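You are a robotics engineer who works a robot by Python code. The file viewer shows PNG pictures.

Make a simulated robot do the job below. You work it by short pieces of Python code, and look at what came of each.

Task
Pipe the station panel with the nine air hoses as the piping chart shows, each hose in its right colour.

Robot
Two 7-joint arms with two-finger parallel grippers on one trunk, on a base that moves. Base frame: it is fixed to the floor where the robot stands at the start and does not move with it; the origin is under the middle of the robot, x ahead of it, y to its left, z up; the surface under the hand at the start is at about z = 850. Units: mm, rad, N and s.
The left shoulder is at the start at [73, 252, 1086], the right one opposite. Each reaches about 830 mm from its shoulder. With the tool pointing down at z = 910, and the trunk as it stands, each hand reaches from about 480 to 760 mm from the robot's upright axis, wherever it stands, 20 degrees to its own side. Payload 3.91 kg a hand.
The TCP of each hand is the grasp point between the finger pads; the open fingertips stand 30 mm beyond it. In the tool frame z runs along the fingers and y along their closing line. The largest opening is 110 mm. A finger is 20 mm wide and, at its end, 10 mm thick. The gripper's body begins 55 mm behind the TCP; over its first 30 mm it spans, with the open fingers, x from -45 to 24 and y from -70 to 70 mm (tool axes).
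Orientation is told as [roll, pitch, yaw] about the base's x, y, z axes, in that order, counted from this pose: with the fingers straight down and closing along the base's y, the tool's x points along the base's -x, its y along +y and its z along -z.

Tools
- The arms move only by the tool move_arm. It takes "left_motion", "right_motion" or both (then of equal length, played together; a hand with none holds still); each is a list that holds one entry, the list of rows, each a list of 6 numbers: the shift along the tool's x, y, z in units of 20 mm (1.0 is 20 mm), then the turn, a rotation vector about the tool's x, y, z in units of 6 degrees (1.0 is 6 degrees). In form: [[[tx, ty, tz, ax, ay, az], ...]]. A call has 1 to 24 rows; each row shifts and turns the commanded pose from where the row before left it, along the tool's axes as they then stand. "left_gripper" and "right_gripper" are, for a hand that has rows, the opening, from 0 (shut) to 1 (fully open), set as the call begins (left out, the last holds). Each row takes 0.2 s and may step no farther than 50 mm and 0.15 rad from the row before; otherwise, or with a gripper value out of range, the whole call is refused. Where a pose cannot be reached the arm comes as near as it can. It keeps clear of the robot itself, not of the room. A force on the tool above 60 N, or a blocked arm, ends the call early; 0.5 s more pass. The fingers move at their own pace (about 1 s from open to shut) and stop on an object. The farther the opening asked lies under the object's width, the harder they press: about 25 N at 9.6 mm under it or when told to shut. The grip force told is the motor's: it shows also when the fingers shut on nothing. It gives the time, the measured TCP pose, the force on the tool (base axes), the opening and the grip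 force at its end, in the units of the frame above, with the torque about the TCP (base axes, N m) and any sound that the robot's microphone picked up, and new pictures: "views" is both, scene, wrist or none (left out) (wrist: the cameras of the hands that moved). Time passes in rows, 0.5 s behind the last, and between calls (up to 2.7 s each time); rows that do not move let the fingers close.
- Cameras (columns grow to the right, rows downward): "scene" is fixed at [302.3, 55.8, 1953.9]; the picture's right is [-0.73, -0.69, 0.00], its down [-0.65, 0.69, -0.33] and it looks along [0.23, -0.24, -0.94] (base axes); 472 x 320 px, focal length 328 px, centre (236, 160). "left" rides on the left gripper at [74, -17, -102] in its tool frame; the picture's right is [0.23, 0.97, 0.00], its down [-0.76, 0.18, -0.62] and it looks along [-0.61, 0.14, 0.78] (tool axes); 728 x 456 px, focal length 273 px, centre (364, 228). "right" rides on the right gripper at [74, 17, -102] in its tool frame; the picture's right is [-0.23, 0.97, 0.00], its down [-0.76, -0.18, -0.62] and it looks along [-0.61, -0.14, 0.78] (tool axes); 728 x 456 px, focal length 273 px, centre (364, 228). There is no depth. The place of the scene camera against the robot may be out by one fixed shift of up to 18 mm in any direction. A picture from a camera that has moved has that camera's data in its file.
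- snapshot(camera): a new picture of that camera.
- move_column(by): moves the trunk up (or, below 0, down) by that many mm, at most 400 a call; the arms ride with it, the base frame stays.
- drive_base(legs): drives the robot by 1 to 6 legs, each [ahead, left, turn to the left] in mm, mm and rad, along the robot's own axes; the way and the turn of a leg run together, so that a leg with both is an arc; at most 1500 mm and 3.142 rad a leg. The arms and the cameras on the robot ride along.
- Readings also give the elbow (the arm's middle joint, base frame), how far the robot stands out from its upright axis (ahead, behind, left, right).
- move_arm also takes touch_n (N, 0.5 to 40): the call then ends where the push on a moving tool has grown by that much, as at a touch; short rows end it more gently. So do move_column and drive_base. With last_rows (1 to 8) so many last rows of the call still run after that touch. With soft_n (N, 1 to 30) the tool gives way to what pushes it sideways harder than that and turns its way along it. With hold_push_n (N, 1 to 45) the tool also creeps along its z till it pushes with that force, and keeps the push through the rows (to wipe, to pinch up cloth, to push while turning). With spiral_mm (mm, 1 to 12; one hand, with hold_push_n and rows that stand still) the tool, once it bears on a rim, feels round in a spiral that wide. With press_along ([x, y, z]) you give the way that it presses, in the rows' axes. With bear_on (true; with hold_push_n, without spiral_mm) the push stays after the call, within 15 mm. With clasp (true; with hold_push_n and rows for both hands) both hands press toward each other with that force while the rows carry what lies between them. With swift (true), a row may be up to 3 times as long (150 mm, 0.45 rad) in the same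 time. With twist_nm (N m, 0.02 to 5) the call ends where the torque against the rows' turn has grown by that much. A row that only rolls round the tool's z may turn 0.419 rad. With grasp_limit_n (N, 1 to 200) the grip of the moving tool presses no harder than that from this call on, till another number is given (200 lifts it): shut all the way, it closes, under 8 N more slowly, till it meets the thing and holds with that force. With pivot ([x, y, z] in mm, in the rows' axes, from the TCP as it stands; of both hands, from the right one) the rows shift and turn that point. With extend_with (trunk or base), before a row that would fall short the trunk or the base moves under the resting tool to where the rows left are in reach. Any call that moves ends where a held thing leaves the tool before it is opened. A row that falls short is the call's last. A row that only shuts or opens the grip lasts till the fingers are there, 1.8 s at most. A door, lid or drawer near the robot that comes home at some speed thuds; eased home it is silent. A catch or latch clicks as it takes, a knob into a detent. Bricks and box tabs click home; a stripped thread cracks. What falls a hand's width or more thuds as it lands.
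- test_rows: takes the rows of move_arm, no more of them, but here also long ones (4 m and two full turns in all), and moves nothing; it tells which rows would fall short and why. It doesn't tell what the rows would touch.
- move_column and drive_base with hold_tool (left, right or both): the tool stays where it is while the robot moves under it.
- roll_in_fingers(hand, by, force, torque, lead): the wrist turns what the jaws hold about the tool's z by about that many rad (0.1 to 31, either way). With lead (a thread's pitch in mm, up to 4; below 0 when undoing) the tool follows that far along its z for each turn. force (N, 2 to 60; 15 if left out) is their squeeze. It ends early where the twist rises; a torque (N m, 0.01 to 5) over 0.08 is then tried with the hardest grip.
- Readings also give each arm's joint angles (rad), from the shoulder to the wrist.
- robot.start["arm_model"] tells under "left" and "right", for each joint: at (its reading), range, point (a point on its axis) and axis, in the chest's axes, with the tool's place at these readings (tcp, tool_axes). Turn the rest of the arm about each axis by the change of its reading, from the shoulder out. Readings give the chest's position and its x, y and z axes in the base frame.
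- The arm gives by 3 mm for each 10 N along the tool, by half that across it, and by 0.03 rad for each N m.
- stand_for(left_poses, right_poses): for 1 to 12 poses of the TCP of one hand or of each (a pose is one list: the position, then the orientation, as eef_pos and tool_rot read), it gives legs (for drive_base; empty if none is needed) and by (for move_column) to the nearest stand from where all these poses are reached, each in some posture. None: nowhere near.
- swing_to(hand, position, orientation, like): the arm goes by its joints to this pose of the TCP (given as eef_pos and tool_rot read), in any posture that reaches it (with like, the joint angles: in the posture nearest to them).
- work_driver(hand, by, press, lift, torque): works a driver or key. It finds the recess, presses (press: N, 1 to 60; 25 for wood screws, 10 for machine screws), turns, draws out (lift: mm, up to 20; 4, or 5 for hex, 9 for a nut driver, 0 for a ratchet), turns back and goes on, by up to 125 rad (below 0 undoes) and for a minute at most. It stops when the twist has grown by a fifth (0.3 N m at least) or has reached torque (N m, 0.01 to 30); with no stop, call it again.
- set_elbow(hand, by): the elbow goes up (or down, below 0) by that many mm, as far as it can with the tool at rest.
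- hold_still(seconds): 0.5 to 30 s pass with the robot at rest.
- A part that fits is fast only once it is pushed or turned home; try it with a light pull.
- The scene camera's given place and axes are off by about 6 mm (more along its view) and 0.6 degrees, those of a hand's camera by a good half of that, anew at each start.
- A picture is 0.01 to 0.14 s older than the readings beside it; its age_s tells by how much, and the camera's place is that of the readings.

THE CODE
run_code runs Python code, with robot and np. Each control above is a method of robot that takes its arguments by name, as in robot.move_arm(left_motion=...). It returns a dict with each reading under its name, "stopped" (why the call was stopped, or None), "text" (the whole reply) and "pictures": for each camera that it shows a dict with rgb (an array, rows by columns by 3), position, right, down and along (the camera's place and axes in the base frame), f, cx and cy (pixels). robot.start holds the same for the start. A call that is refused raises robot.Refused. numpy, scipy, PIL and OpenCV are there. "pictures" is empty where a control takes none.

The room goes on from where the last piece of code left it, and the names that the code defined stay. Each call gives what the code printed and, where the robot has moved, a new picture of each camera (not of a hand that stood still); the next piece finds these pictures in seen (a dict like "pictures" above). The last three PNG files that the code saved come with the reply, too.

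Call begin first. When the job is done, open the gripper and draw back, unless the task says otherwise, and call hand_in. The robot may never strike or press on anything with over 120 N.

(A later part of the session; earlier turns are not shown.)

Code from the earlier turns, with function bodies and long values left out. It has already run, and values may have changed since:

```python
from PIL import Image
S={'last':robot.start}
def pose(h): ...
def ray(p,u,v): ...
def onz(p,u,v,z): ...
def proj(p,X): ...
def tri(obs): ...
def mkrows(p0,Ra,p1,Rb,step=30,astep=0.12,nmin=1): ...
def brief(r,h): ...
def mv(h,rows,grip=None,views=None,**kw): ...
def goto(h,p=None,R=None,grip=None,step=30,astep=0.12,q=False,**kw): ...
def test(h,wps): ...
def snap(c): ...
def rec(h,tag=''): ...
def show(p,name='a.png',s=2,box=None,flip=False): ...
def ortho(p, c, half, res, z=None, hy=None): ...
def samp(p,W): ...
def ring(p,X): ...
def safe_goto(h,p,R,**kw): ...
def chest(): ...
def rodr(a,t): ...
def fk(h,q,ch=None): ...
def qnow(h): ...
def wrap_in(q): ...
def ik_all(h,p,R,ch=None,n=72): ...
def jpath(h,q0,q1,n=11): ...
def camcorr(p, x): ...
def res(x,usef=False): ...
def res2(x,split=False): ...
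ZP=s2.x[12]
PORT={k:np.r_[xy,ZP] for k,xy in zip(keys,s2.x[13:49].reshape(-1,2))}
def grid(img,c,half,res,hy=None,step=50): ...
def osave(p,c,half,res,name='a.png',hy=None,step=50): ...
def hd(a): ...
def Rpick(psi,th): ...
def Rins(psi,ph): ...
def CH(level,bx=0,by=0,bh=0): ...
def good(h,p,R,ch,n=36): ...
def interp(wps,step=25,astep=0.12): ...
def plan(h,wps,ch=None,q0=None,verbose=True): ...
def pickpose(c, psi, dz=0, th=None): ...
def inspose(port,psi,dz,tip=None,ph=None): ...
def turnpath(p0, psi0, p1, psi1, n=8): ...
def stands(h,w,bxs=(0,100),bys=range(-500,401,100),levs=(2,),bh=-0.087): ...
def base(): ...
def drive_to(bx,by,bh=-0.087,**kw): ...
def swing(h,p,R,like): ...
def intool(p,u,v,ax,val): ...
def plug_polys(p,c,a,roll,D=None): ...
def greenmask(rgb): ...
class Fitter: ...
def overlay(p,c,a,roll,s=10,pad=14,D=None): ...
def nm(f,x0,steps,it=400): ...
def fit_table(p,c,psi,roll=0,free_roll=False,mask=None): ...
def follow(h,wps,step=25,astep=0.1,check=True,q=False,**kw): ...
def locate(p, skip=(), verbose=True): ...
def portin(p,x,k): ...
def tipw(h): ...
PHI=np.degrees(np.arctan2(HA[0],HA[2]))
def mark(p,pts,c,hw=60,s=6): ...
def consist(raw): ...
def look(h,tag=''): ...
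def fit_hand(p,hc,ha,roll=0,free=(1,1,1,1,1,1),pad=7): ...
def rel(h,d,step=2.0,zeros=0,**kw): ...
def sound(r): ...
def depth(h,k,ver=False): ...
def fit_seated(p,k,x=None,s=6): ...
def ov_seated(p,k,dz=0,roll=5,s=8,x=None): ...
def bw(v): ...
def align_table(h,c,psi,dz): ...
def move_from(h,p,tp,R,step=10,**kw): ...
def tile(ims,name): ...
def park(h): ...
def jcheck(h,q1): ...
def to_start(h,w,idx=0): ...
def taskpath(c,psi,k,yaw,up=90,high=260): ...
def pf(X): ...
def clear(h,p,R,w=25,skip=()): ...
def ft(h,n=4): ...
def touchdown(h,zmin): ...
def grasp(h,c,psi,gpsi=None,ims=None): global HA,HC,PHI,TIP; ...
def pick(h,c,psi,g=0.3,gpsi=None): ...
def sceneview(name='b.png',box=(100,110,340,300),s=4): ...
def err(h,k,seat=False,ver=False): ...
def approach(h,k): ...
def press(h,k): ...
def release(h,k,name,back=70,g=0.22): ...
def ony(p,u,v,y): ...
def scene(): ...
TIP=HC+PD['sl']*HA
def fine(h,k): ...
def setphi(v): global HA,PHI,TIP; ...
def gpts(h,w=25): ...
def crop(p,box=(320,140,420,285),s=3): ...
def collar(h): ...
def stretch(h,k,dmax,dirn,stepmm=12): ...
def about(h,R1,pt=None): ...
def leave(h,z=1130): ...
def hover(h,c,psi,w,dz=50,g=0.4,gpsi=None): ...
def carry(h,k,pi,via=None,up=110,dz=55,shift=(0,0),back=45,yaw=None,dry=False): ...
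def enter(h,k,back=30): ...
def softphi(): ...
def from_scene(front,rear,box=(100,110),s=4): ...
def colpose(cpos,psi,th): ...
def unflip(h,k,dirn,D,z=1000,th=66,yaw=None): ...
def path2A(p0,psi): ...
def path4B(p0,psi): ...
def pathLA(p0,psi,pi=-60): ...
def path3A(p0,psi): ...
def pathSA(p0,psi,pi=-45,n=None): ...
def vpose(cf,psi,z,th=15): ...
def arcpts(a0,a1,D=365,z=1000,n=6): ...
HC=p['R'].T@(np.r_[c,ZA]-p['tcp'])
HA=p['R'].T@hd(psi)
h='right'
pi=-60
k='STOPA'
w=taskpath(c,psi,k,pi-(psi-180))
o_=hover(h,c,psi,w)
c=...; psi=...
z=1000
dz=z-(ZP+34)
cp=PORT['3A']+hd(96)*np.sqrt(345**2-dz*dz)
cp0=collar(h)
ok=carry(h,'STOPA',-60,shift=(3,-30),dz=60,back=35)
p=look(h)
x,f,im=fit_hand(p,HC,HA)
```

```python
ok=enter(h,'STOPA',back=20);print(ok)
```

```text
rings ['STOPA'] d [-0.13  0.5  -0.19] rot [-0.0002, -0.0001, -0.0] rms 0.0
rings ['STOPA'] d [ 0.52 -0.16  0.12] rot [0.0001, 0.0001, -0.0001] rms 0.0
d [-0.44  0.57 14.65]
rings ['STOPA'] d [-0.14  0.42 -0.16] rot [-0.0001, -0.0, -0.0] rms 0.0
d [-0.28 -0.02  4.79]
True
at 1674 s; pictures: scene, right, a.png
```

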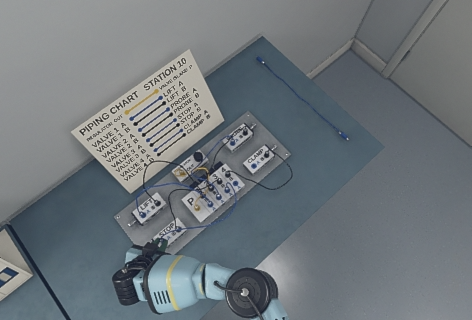

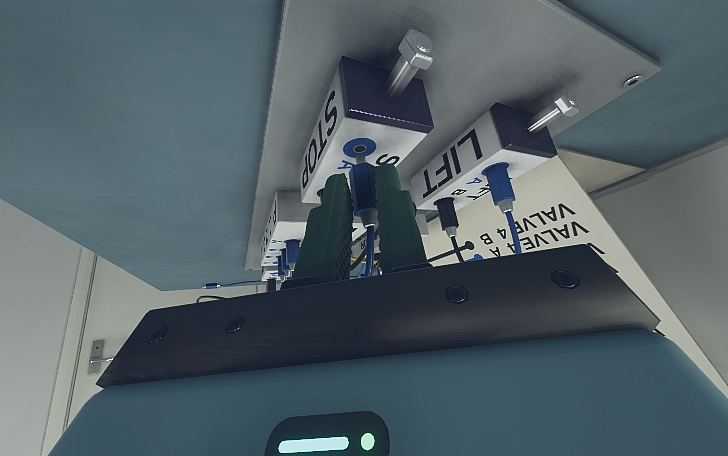

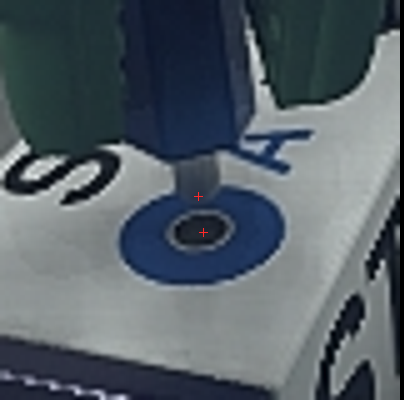

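```python
if press(h,'STOPA'):
    release(h,'STOPA','B3',g=0.22)
```

```text
no rings
dz -9.8 F [ 0.2  -0.5   5.24] d [ 0.55  0.5  -2.12] [] 
no rings
dz -8 F [-1.27 -0.27  9.21] d [ 0.19  0.46 -9.06] ['heard: snap'] 
no rings
dz -3 F [-2.33 -1.66 14.49] d [-0.09  0.4  -8.76] [] 
no rings
dz -3 F [-1.78 -0.64 20.03] d [-0.42  0.09 -9.23] [] 
no rings
unloaded [-0.25 -0.18  1.1 ] [-0.25  0.71 -8.4 ]
right pos [521.8 196.1 985.8] rot [-0.001, -0.59, -1.052] F [0.7, 1.1, 0.7] w 24.7 g 0.1 stop None
no rings
at 1692 s; pictures: scene, right, a.png
```

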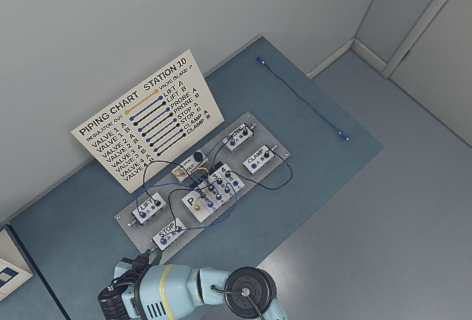

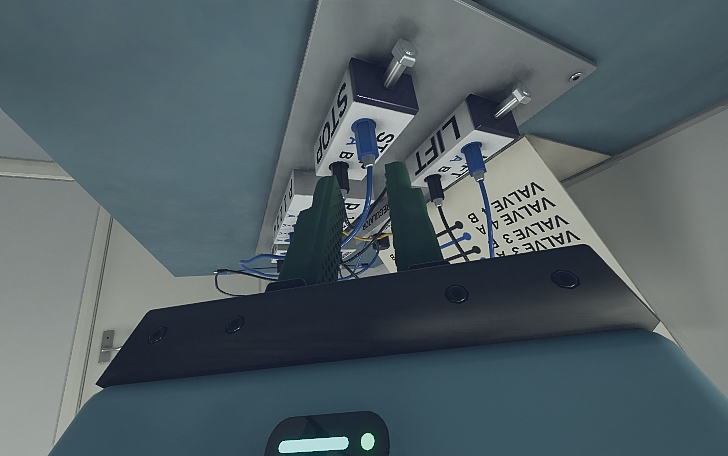

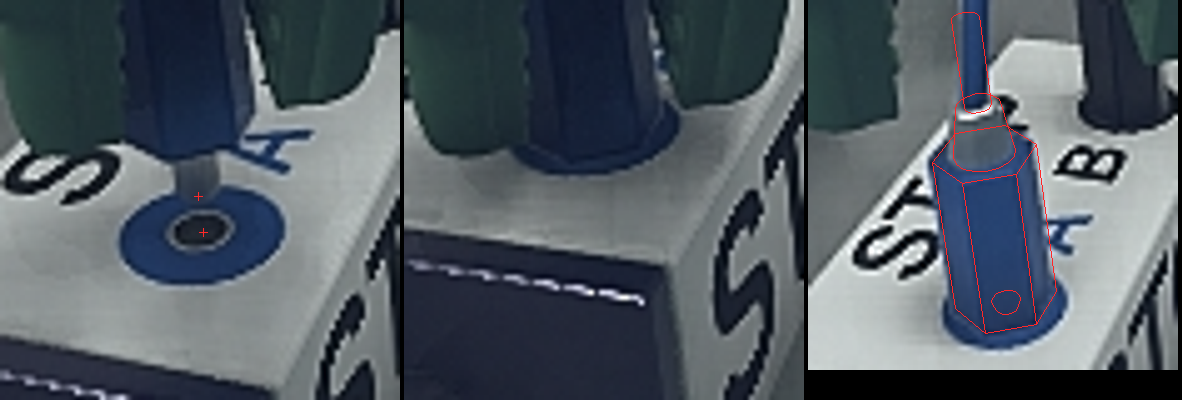

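```python
leave(h);drive_to(-60,100) if False else None
p_,R_=pose(h);print(p_)
park(h)
sceneview()
show(snap('scene'),'a.png',5,(230,40,400,200))
```

```text
right pos [ 474.9  275.4 1128.7] rot [-0.001, -0.59, -1.052] F [0.3, -0.6, -0.3] w 24.7 g 0.0 stop None
[ 474.9  275.4 1128.7]
at 1703 s; pictures: scene, right, b.png, a.png
```

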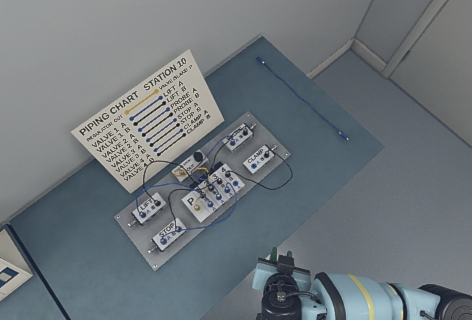

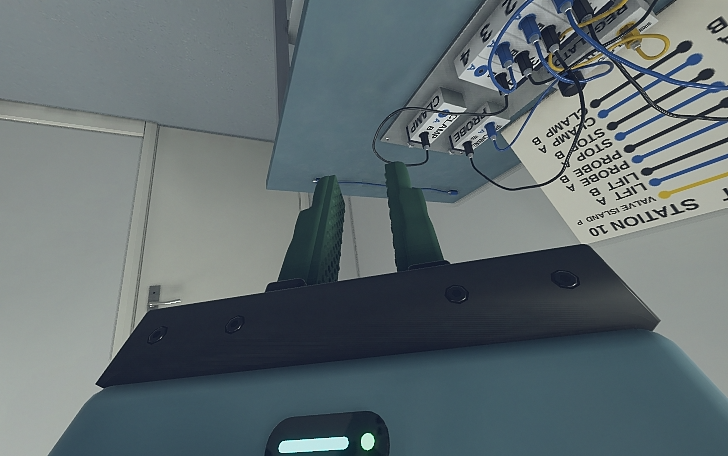

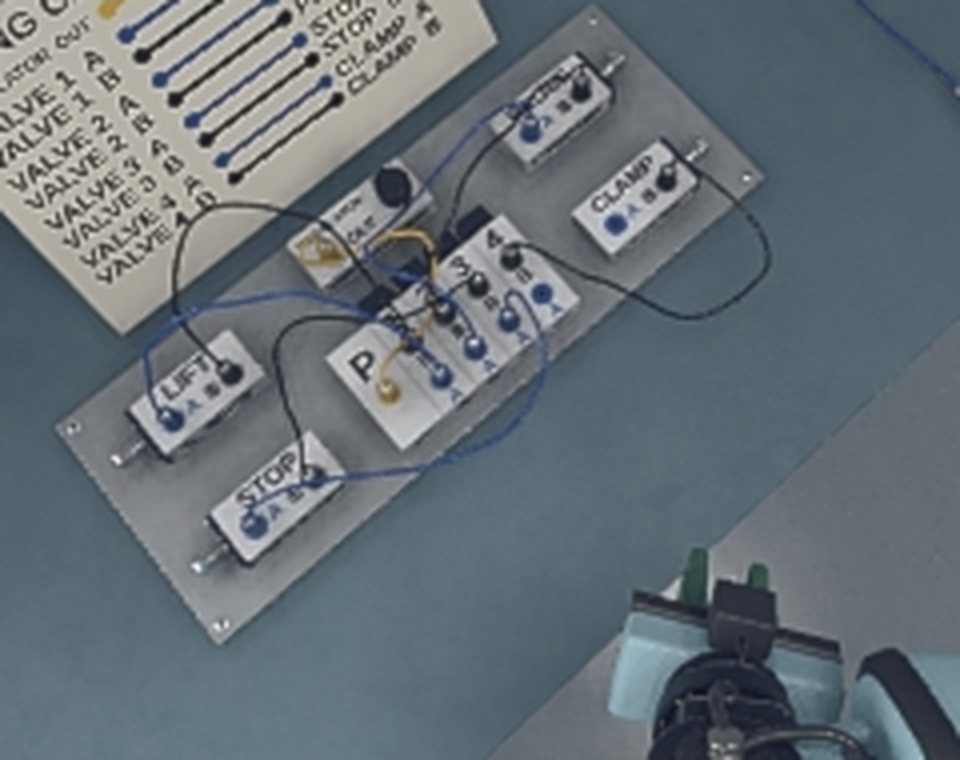

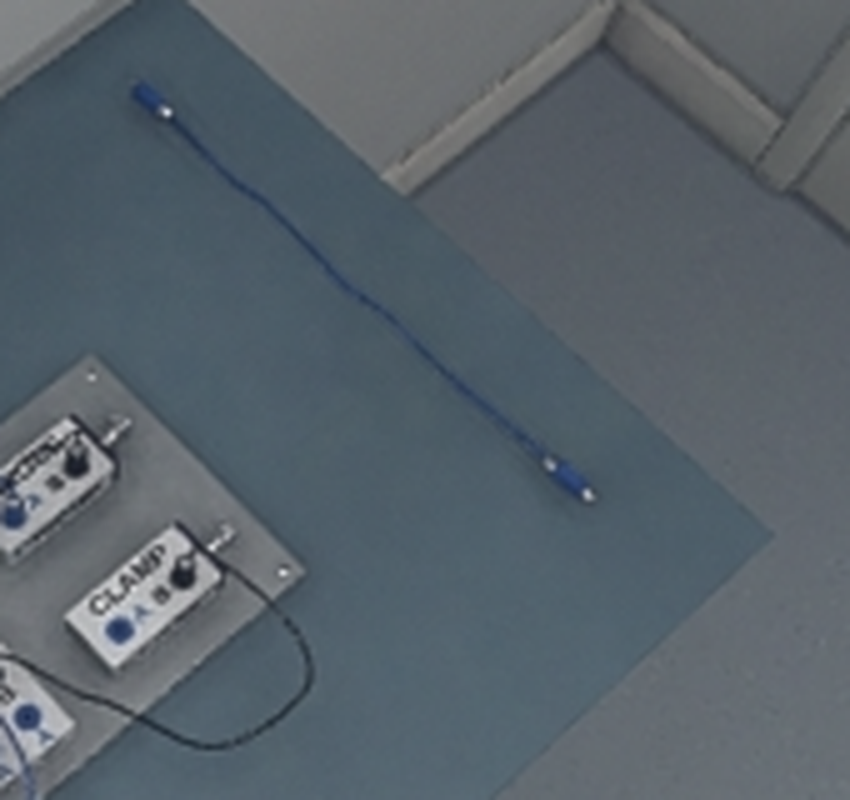

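```python
c,psi=from_scene((135,88),(165,110),box=(230,40),s=5);print(c,psi)
print(from_scene((585,491),(550,465),box=(230,40),s=5))
c=np.array([819.,-582]);psi=-4
def pathCA(p0,psi,pi=10):
    return turnpath(p0,psi,np.array([620,-540,1070.]),100-(psi+180))+[(np.array([480,-450,1110.]),Rins(55,35)),(np.array([450,-310,1090.]),Rins(25,35)),inspose(PORT['CLAMPA']-hd(pi)*30,pi,90,TIP,PHI)]
w0=[pickpose(c-[150,0],psi,200),pickpose(c,psi,50),pickpose(c,psi),pickpose(c-[60,0],psi,90)]
w1=w0+pathCA(w0[-1][0],psi)+[inspose(PORT['CLAMPA'],10,-9,TIP,PHI)]
for hh in ('right','left'):
  for w_ in (w0,w1):
    print(hh,[(float(b[0]),)+b[1:] for b in stands(hh,w_,bxs=(100,),bys=range(-900,1,100),levs=(1,2))[:4]])
```

```text
[ 819.56 -586.75] 1.8107145757154208
(array([ 348.27, -553.61]), np.float64(-178.09016595067388))
right [(0.7, 1, 100, 0, [1.5, 1.4, -1.0, 1.7, -1.9, 0.7, 0.3]), (0.58, 1, 100, -100, [1.7, 1.4, -1.2, 1.9, 1.0, -0.9, -2.4]), (0.49, 1, 100, -400, [1.8, 0.6, -1.4, 2.0, 0.6, -1.5, -1.8]), (0.45, 1, 100, -200, [1.1, 0.9, -0.4, 2.1, 0.6, -1.4, -2.5])]
right [(0.18, 2, 100, -300, [0.9, 0.6, -0.8, 1.9, 0.3, -1.3, -2.3]), (0.08, 1, 100, -300, [1.6, 0.9, -1.1, 2.1, 0.6, -1.4, -2.1]), (0.04, 2, 100, -200, [1.0, 1.0, -0.9, 1.8, 0.6, -1.0, -2.3]), (-0.07, 1, 100, -200, [1.5, 1.1, -1.0, 2.1, 0.7, -1.2, -2.2])]
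left [(0.59, 1, 100, -600, [2.2, 0.4, -1.8, 1.9, 0.7, -1.4, -1.5]), (0.49, 1, 100, -900, [1.1, 1.0, -0.5, 2.0, 0.7, -1.3, -2.5]), (0.45, 1, 100, -700, [1.7, 0.7, -1.2, 2.1, 0.5, -1.5, -1.9]), (0.44, 2, 100, -800, [0.9, 0.7, -0.7, 1.9, 0.4, -1.2, -2.3])]
left [(0.1, 2, 100, -800, [1.9, 0.9, -2.0, 1.9, -2.6, 0.9, 1.5]), (0.02, 2, 100, -700, [2.0, 0.5, -2.2, 1.8, -2.6, 1.0, 1.8]), (-0.07, 1, 100, -700, [2.3, 0.7, -2.0, 2.1, -2.4, 1.2, 1.6])]
at 1703 s; pictures: none, as the robot has not moved
```

```python
h='right'
drive_to(20,-280)
r=drive_to(102,-280,touch_n=10)
print(chest()[0],pose('left')[0],pose('right')[0])
o=plan(h,w0);print('---');o=plan(h,w1)
```

```text
base [  -7.  -280.2   -0.1] None
base [  83.4 -283.3   -0.1] None
[  66.6 -282.1 1262.5] [ 449.9  114.2 1235.6] [ 366.6 -750.  1161.4]
0.51 [ 0.9   0.67 -0.74  1.89  0.37 -1.27 -2.36] -> [ 1.33  0.6  -1.56  1.33  0.39 -0.74 -1.89]
0.09 [ 1.81  0.84 -1.96  1.89 -2.62  0.94  1.52] -> [ 1.58  0.56 -1.97  1.33 -2.73  0.65  1.57]
-0.03 [ 0.63 -0.15  0.1   1.89 -0.07 -1.42  2.98] -> [ 0.71 -0.14  0.13  1.33 -0.07 -0.95  2.99]
---
0.15 [ 0.9   0.67 -0.74  1.89  0.37 -1.27 -2.36] -> [ 1.19  0.07 -1.6   1.69  0.48 -1.45  1.39]
at 1712 s; pictures: scene, right, left
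```

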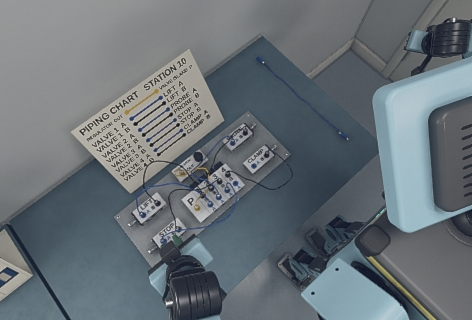

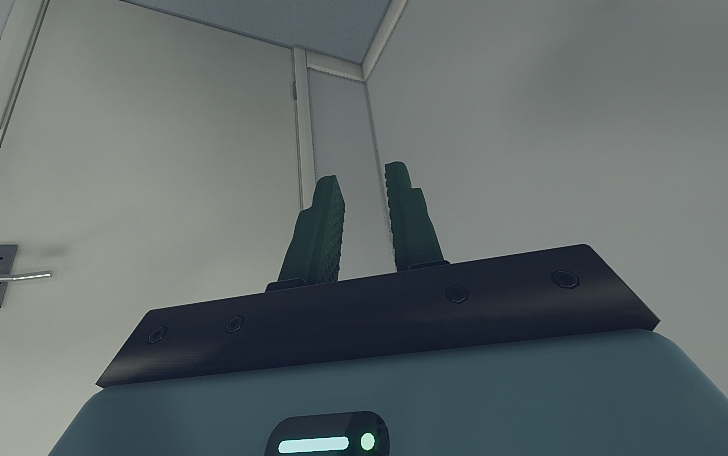

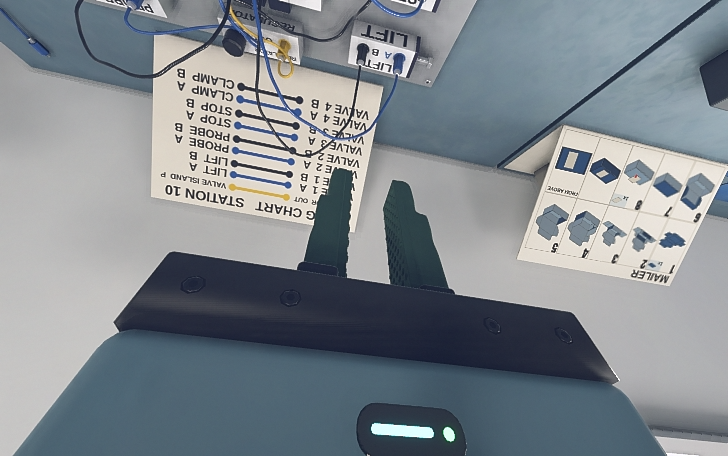

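```python
o_=hover(h,c,psi,w0)
print(qnow(h),chest()[0])
```

```text
0.51 [ 0.9   0.67 -0.74  1.89  0.37 -1.27 -2.36] -> [ 1.33  0.6  -1.56  1.33  0.39 -0.74 -1.89]
0.09 [ 1.81  0.84 -1.96  1.89 -2.62  0.94  1.52] -> [ 1.58  0.56 -1.97  1.33 -2.73  0.65  1.57]
-0.03 [ 0.63 -0.15  0.1   1.89 -0.07 -1.42  2.98] -> [ 0.71 -0.14  0.13  1.33 -0.07 -0.95  2.99]
lowest on way 1058.0
right pos [ 633.2 -578.1 1076. ] rot [0.0, 0.958, 3.074] F [0.0, 0.6, 0.2] w 24.7 g 0.0 stop None
[ 0.95  0.72 -0.82  1.89  0.4  -1.24 -2.3 ]
[ 818.2  -581.57] -4.294530632481554 19.83639227221051
[ 1.09  0.29 -0.96  0.82  0.35 -0.59 -2.47] [  67.3 -281.2 1261.8]
at 1728 s; pictures: scene, right, a.png
```

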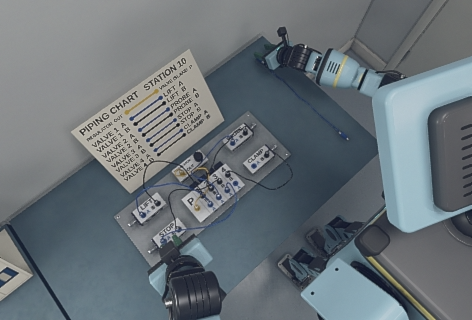

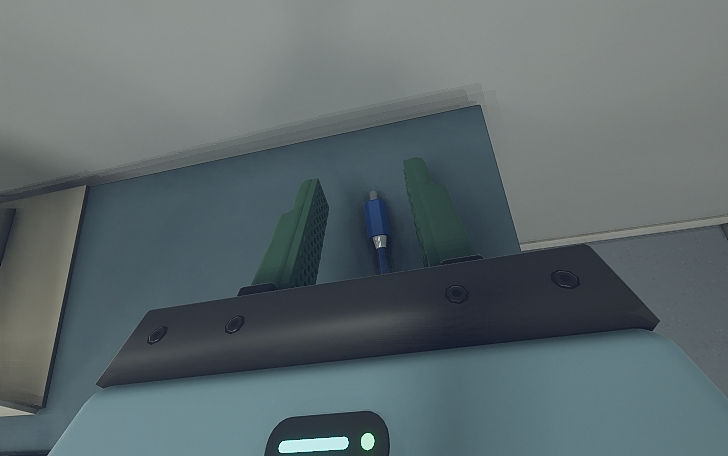

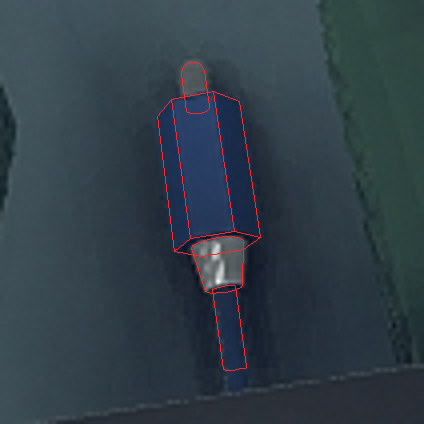

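```python
c,psi,_=o_
p_,R_=pose(h);t=robot.test_rows(right_motion=[mkrows(p_,R_,*pickpose(c,psi,-4),10)])['text'];print(t[:300])
if 'every row' in t and pick(h,c,psi,g=0.28): softphi();print(PHI,TIP)
```

```text
every row is in reach
fit [ 818.18 -581.52] -4.2 20.1 {'finger': (65.7, 'wall'), 'body': (20.3, 'table'), 'cam': (111.4, 'wall')}
fit [ 818.79 -581.68] -4.2 21.2
touch [0.52, -0.14, 1.85] z 875.3 hc [ 4.43 -0.04 38.97] -4.1
width 14.4 25.3 HC [ 4.94 -0.65 40.57] [ 0.58 -0.02  0.82]
in hand [ 4.94 -0.53 40.71 35.58  0.02  0.22] 25.2 None
35.173894365967655 [10.35 -0.59 48.32]
at 1741 s; pictures: scene, right, a.png
```

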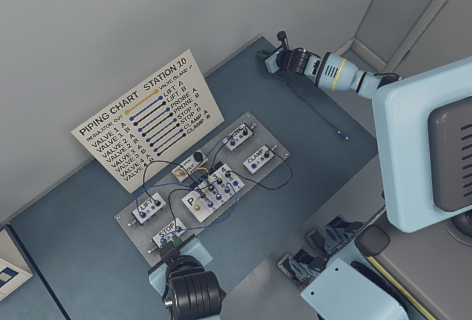

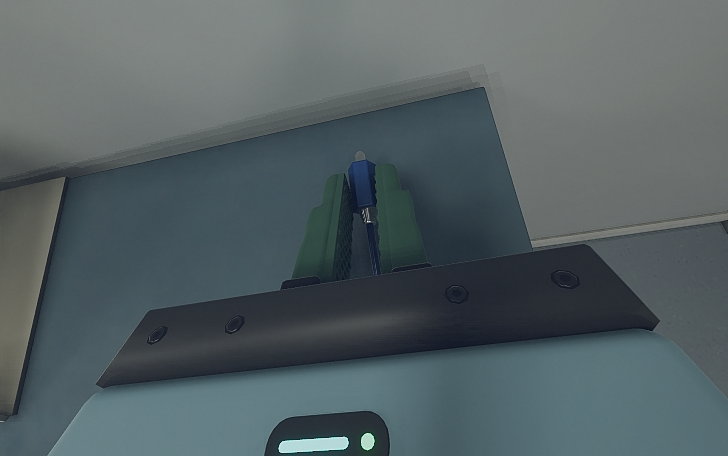

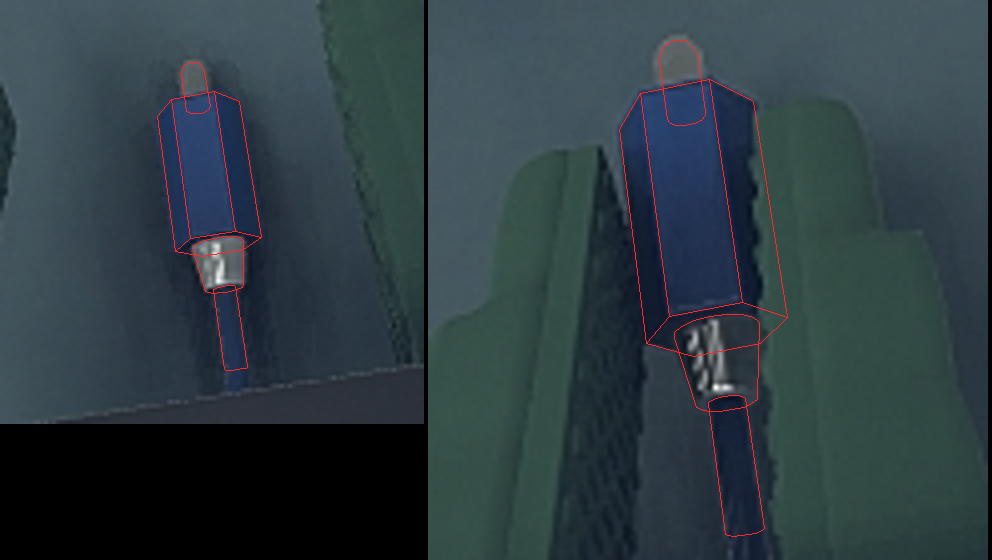

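```python
p_,R_=pose(h);p0=p_+[-45,3,65]
w=pathCA(p0,psi)
print([min(clear(h,pp,RR,15).values()) for pp,RR in w])
o=plan(h,[pose(h)]+w+[inspose(PORT['CLAMPA'],10,-9,TIP,PHI)])
r=follow(h,w[:9],touch_n=5);print(qnow(h))
show(snap('scene'),'b.png',4,(170,40,410,230))
```

```text
[(111.5, 'wall'), (126.6, 'wall'), (139.3, 'wall'), (133.5, 'wall'), (133.1, 'wall'), (135.6, 'wall'), (126.7, 'wall'), (135.0, 'wall'), (160.4, 'wall'), (205.0, 'plugCLAMPB'), (138.8, 'plugCLAMPB'), (77.3, 'plugCLAMPB')]
0.18 [ 1.28  0.34 -1.55  0.78  0.48 -0.48 -2.04] -> [ 1.19  0.08 -1.6   1.71  0.46 -1.45  1.4 ]
right pos [ 619.3 -541.  1069.6] rot [0.0, -0.613, 1.753] F [0.7, -0.9, 0.3] w 14.4 g 24.5 stop None
[ 1.22  0.37 -0.54  1.01  1.34 -1.89 -1.4 ]
at 1752 s; pictures: scene, right, b.png
```

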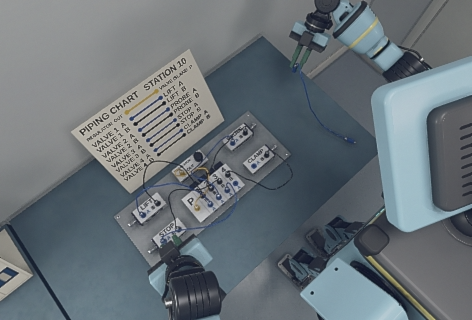

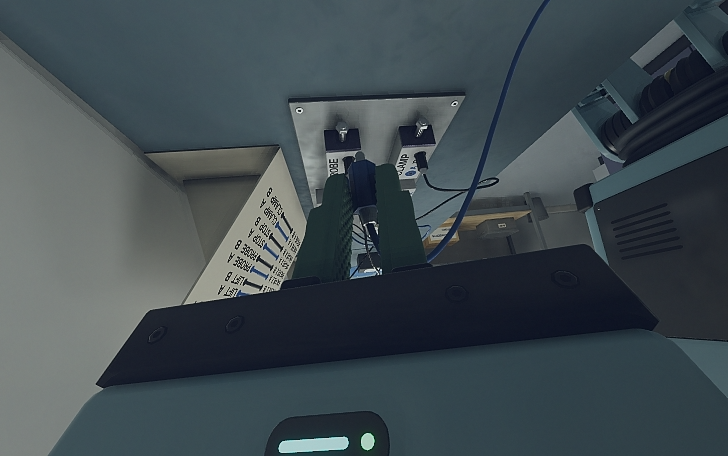

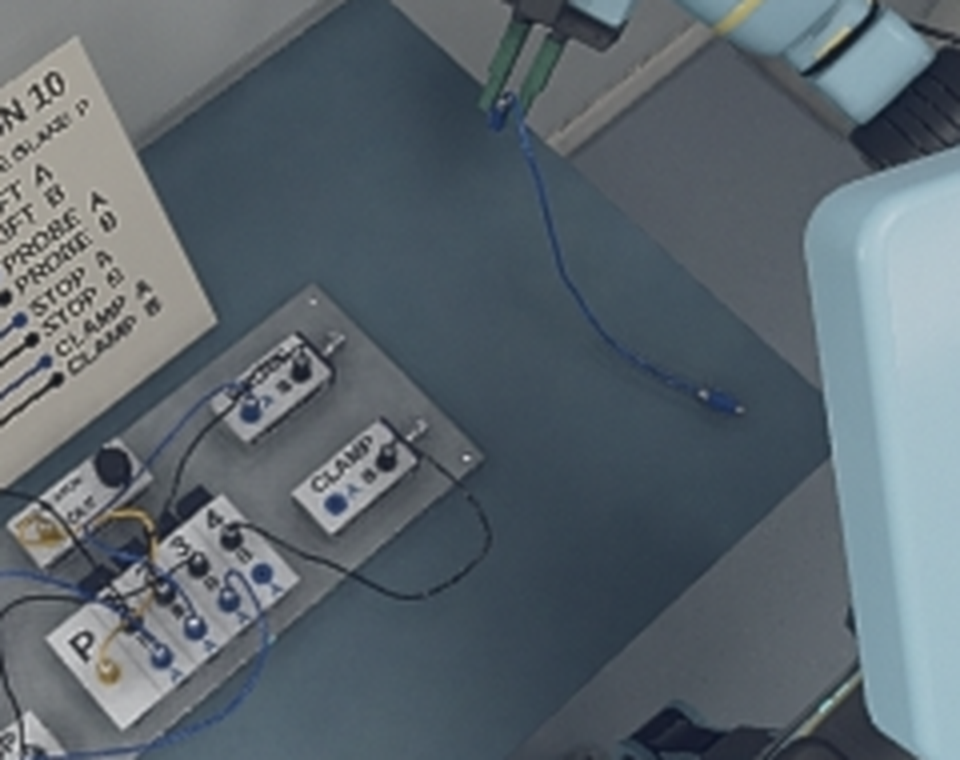

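```python
pi=10
w2=[(np.array([520,-440,1075.]),Rins(60,35)),(np.array([470,-320,1050.]),Rins(28,35)),inspose(PORT['CLAMPA']-hd(pi)*22,pi,75,TIP,PHI)]
for b in stands(h,[pose(h)]+w2+[inspose(PORT['CLAMPA'],pi,-9,TIP,PHI)],bxs=(0,50,100),bys=range(-400,1,100))[:8]:print(b)
print(qnow(h))
for a in (-5,10,25,40):print(a,clear(h,*inspose(PORT['CLAMPA'],a,-9.4,TIP,PHI),24))
```

```text
(np.float64(0.36), 2, 100, -300, [1.7, 0.5, -1.6, 1.0, 2.2, -1.4, -1.5])
(np.float64(0.19), 2, 100, -200, [1.7, 0.6, -1.8, 0.8, 2.3, -1.5, -1.7])
[ 1.22  0.37 -0.54  1.01  1.34 -1.89 -1.4 ]
-5 {'finger': (5.8, 'CLAMP'), 'body': (61.8, 'plugCLAMPB'), 'cam': (93.4, 'table')}
10 {'finger': (5.8, 'CLAMP'), 'body': (52.6, 'plugCLAMPB'), 'cam': (93.4, 'table')}
25 {'finger': (5.8, 'CLAMP'), 'body': (43.7, 'plugCLAMPB'), 'cam': (93.4, 'table')}
40 {'finger': (5.8, 'CLAMP'), 'body': (36.6, 'plugCLAMPB'), 'cam': (93.4, 'table')}
at 1752 s; pictures: none, as the robot has not moved
```

```python
S['pi']=pi
r=follow(h,w2,touch_n=4);print(qnow(h))
p=look(h);x,f,im=fit_hand(p,HC,HA);print(x,f);Image.fromarray(im).save('a.png')
show(snap('scene'),'b.png',4,(170,40,410,230))
```

```text
right pos [ 476.8 -236.  1013.1] rot [0.0, -0.619, 0.171] F [0.6, 0.3, -0.2] w 14.4 g 25.2 stop None
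[ 0.76 -0.09 -1.04  1.89  0.07 -1.85  0.84]
[ 5.36 -0.49 40.46 36.65 -0.37  2.39] 41.35521640636543
at 1767 s; pictures: scene, right, a.png, b.png
```

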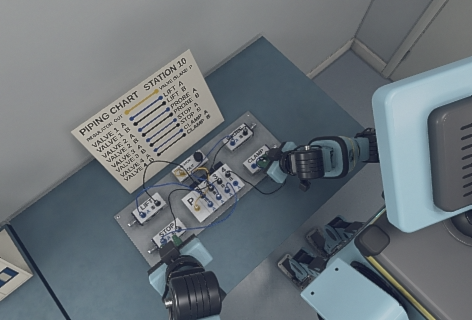

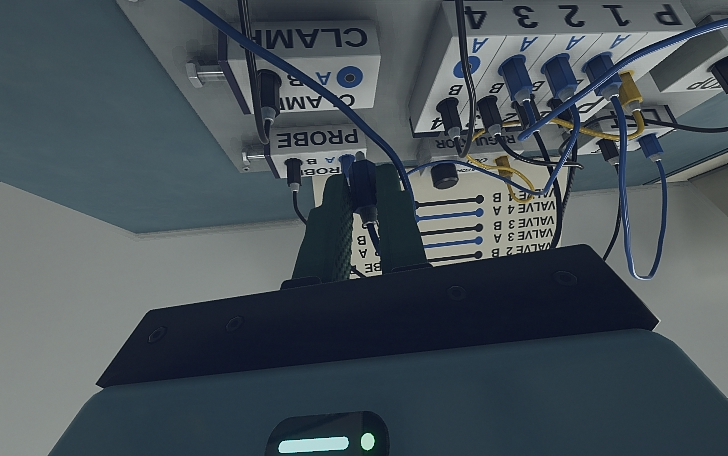

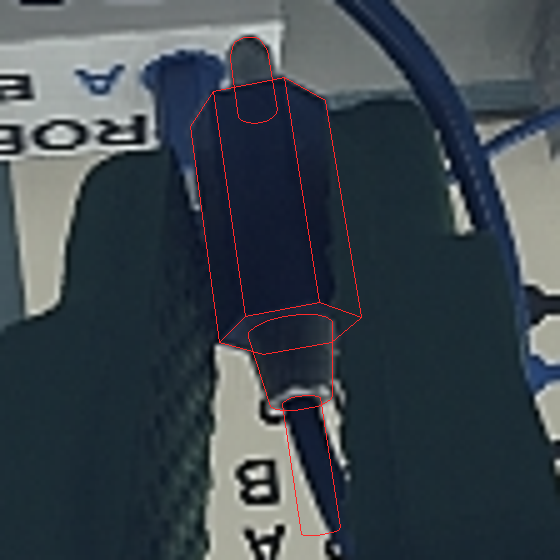

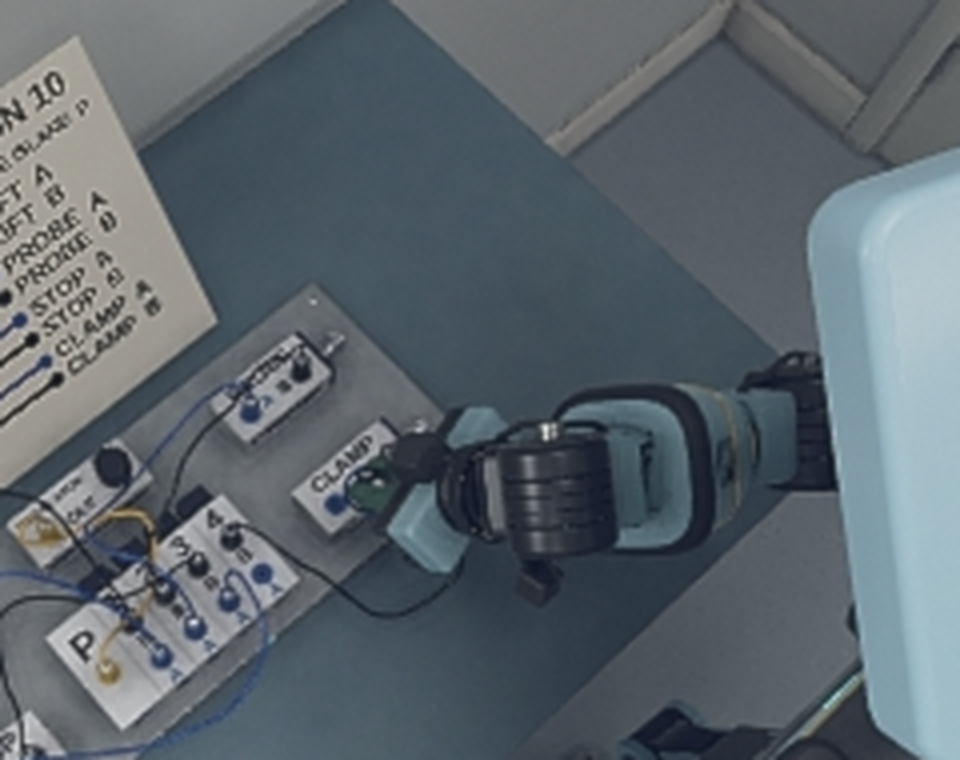

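```python
ok=enter(h,'CLAMPA',back=15);print(ok,S['last'][h+'_ft_force'])
```

```text
rings ['4A', 'CLAMPA'] d [-0.17  0.57  0.1 ] rot [0.0006, 0.0, -0.0006] rms 0.01
rings ['4A', 'CLAMPA'] d [ 0.34  0.33 -0.26] rot [-0.0003, -0.0001, 0.0003] rms 0.01
d [ 0.1   0.18 15.27]
rings ['4A', 'CLAMPA'] d [-0.2  -0.17  0.37] rot [0.0, 0.0002, -0.0001] rms 0.0
d [ 0.24 -0.33  5.06]
True [1.0, 0.3, -0.7]
at 1774 s; pictures: scene, right, a.png
```

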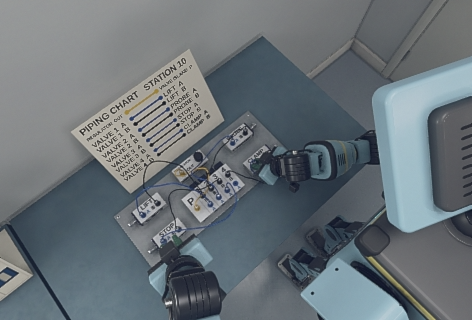

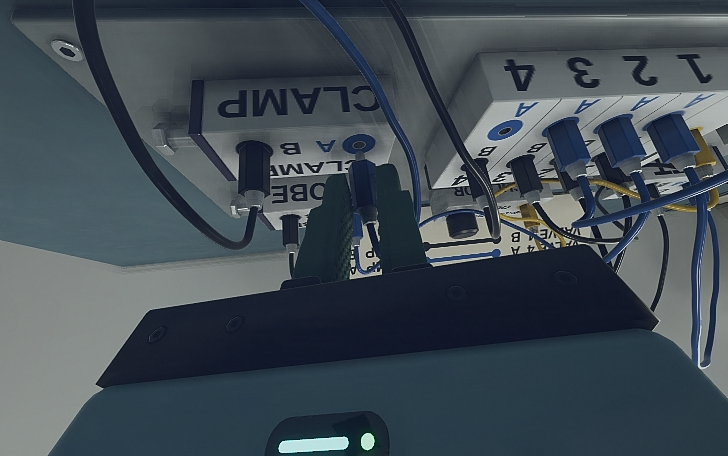

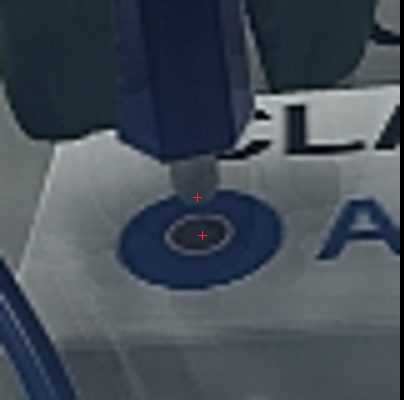

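```python
if press(h,'CLAMPA'):
    release(h,'CLAMPA','B4',g=0.2)
show(snap('scene'),'b.png',4,(170,40,410,230))
```

```text
dz -10.1 F [-0.08 -0.55  5.15] d [ 1.23  0.4  -3.17] [] 
dz -8 F [-0.69 -1.06  9.01] d [ 0.74  0.05 -8.91] ['heard: snap'] 
dz -3 F [-0.42 -1.41 14.52] d [ 0.84  0.06 -9.57] [] 
unloaded [0.18 0.58 2.11] [ 0.66 -0.05 -9.4 ]
right pos [ 458.6 -241.5  984.2] rot [0.003, -0.612, 0.164] F [0.0, 0.2, 0.0] w 21.5 g 0.0 stop None
at 1789 s; pictures: scene, right, a.png, b.png
```

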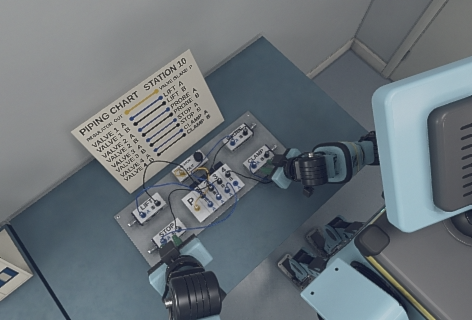

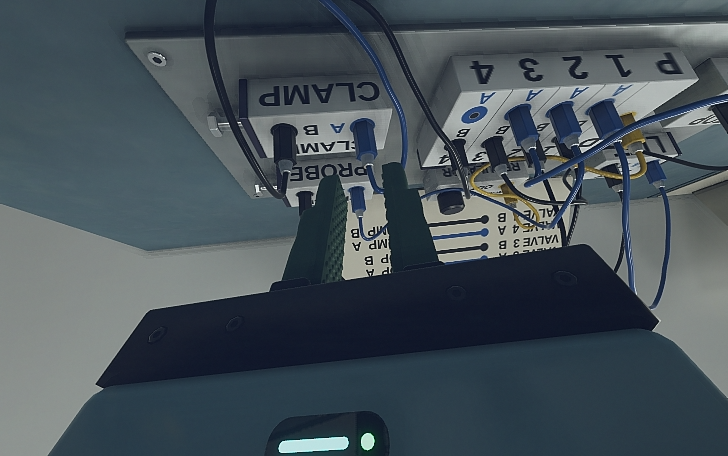

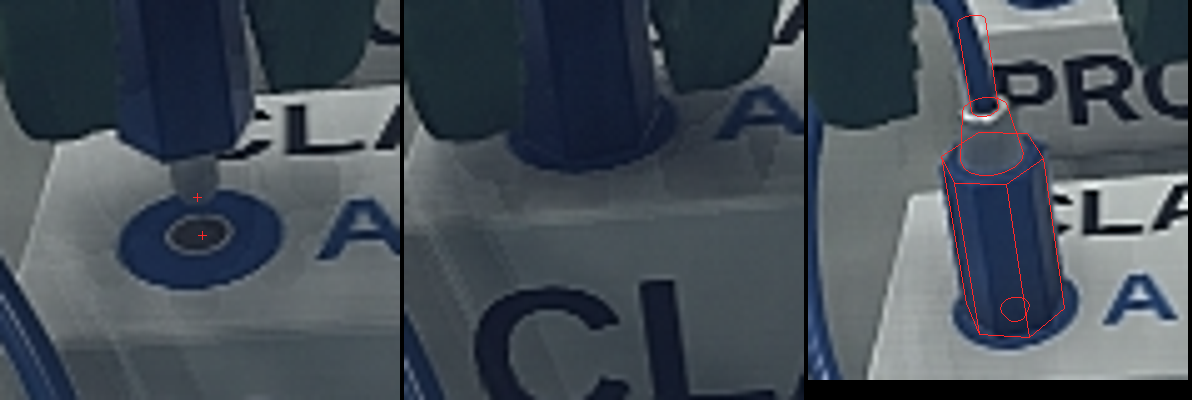

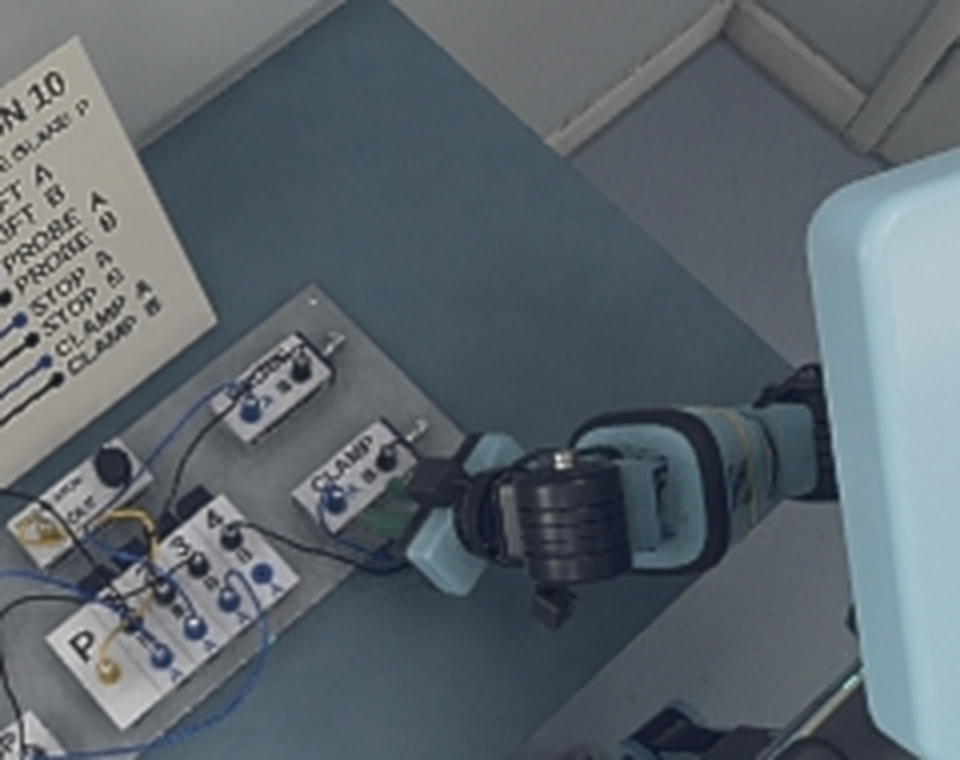

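```python
p_,R_=pose(h)
r=follow(h,[(p_+[-15,-3,50],R_),(p_+[-15,-3,170],R_)],step=20,touch_n=4)
drive_to(-60,-300);park(h)
show(snap('scene'),'b.png',5,(180,90,370,240))
```

```text
right pos [ 442.2 -244.9 1155.7] rot [0.006, -0.612, 0.171] F [-0.8, -0.1, -0.2] w 21.5 g 0.0 stop None
base [ -88.9 -299.    -0.1] None
NOT RUN 0 right hand would fall short: row 6, 7, 8, 9, 10, 11, 12, 13 (row 6: joint 4 at its end (1 is at the shoulder); short by 25.0 mm and 0.0 rad; another posture of the arm reaches the last pose; with extend_with the robot looks for a place from which the rows are in reach)
right pos [ 196.3 -760.5 1160.3] rot [0.004, -0.788, 0.074] F [-0.1, -0.4, -0.2] w 21.5 g 0.0 stop None
[ 1.45  1.95 -1.26  2.42  1.4  -0.82  0.43]
at 1803 s; pictures: scene, right, left, b.png
```

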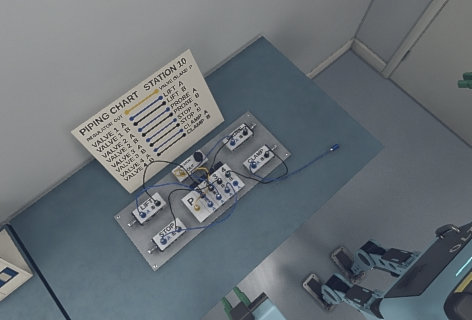

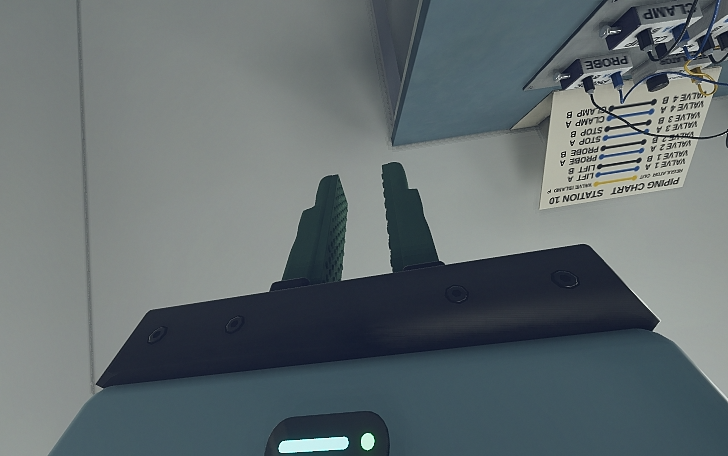

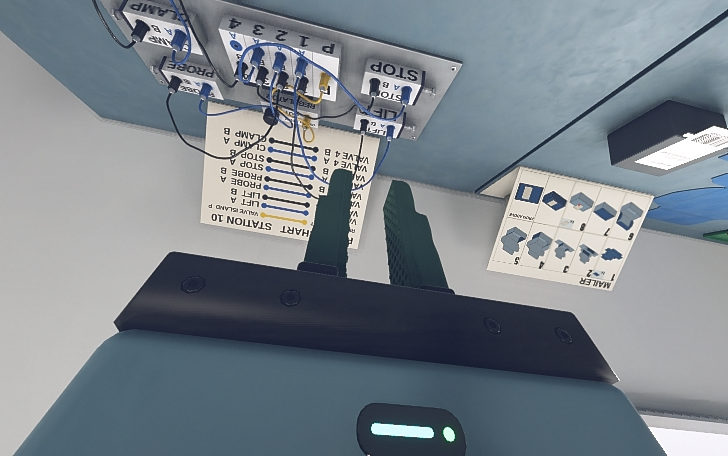

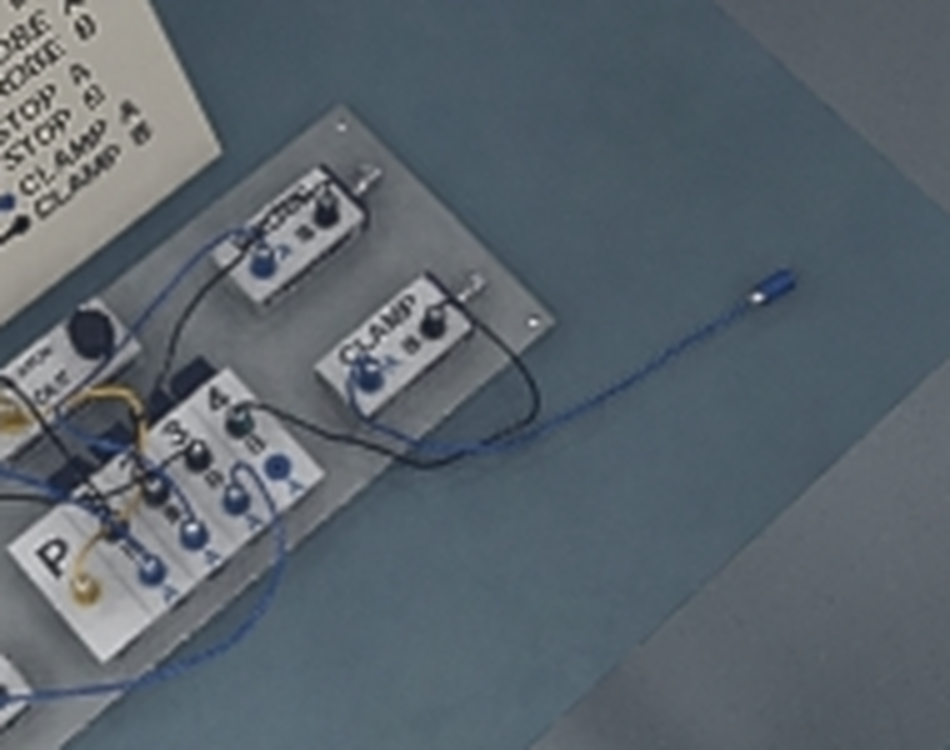

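```python
c,psi=from_scene((792,278),(757,298),box=(180,90),s=5);c=c+[4,3];print(c,psi)
h='left';print(clear(h,*pickpose(c,psi),33))
def path4A(p0,psi,pi=-5):
    return turnpath(p0,psi,np.array([340,-420,1040.]),50-(psi+180))+[(np.array([320,-260,1060.]),Rins(15,35)),(np.array([400,-130,1060.]),Rins(-10,35)),inspose(PORT['4A']-hd(pi)*30,pi,80,TIP,PHI)]
w=[pickpose(c,psi,260),pickpose(c,psi)]+path4A(pickpose(c,psi,100)[0],psi)+[inspose(PORT['4A'],-5,-9,TIP,PHI)]
for w_ in (w,w[:11],w[10:]):
    print([(float(b[0]),)+b[2:] for b in stands(h,w_,bxs=(-150,-80,0,60),bys=range(-800,-199,100))[:4]])
for a in (-20,-5,10,25):print(a,clear(h,*inspose(PORT['4A'],a,-9.4,TIP,PHI),21))
```

```text
[ 357.24 -506.09] -106.53395888201393
{'finger': (92.6, 'plate'), 'body': (20.3, 'table'), 'cam': (129.8, 'table')}
[(0.3, -80, -700, [1.4, 0.9, -1.2, 1.3, 2.3, -1.5, 1.8]), (0.23, -80, -400, [1.5, 0.4, -1.2, 1.4, 2.0, -1.1, 2.2]), (0.2, -80, -600, [1.4, 0.8, -1.2, 1.5, 2.2, -1.4, 1.9]), (0.16, -80, -500, [1.4, 0.6, -1.1, 1.5, 2.1, -1.3, 2.1])]
[(0.42, -80, -500, [1.4, 0.6, -1.1, 1.5, 2.1, -1.3, 2.1]), (0.4, -80, -700, [1.4, 0.9, -1.2, 1.3, 2.3, -1.5, 1.8]), (0.4, 0, -500, [1.4, 0.8, -1.3, 1.8, -1.0, 1.0, -0.9]), (0.38, -80, -600, [1.4, 0.8, -1.2, 1.5, 2.2, -1.4, 1.9])]
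[(0.46, -150, -500, [1.9, 0.2, -2.0, 1.5, 1.3, -1.5, 2.3]), (0.45, -150, -600, [1.9, 0.5, -2.0, 1.7, 1.2, -1.5, 2.2]), (0.35, -80, -700, [1.9, 0.8, -2.1, 2.0, 1.1, -1.6, 2.2]), (0.34, -150, -400, [1.8, -0.1, -1.9, 1.2, -1.8, 1.6, -0.9])]
-20 {'finger': (1.8, 'plug3A'), 'body': (52.5, 'plug2A'), 'cam': (93.4, 'table')}
-5 {'finger': (5.8, 'plug3A'), 'body': (62.0, 'plug3A'), 'cam': (93.4, 'table')}
10 {'finger': (5.0, 'plug3A'), 'body': (56.8, 'plugCLAMPA'), 'cam': (93.4, 'table')}
25 {'finger': (5.8, 'island'), 'body': (43.8, 'plugCLAMPA'), 'cam': (93.4, 'table')}
at 1803 s; pictures: none, as the robot has not moved
```

```python
s_=scene();print([onz(s_,u,v,0)[:2].round() for u,v in ((352,48),(400,88),(465,140))])
drive_to(-90,-620)
o_=hover(h,c,psi,w)
print(qnow(h))
show(snap('scene'),'b.png',5,(180,90,370,240))
```

```text
[array([  770., -1623.]), array([  333., -1583.]), array([ -190., -1549.])]
base [-140.  -616.1   -0.1] None
0.24 [ 1.42  0.82 -1.2   1.4   2.27 -1.38  1.88] -> [ 1.22  0.99 -1.37  1.04  1.41 -0.67  0.07]
lowest on way 1118.0
left pos [ 366.9 -471.9 1141. ] rot [-0.014, 0.959, 1.274] F [-0.9, -0.9, -0.3] w 20.5 g 0.0 stop None
[ 1.4   0.82 -1.15  1.41  2.24 -1.4   1.91]
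[ 358.21 -504.56] -106.53423612369076 22.13721259779733
[ 1.09  0.68 -1.21  1.12  2.17 -1.26  1.49]
at 1820 s; pictures: scene, right, left, a.png, b.png
```

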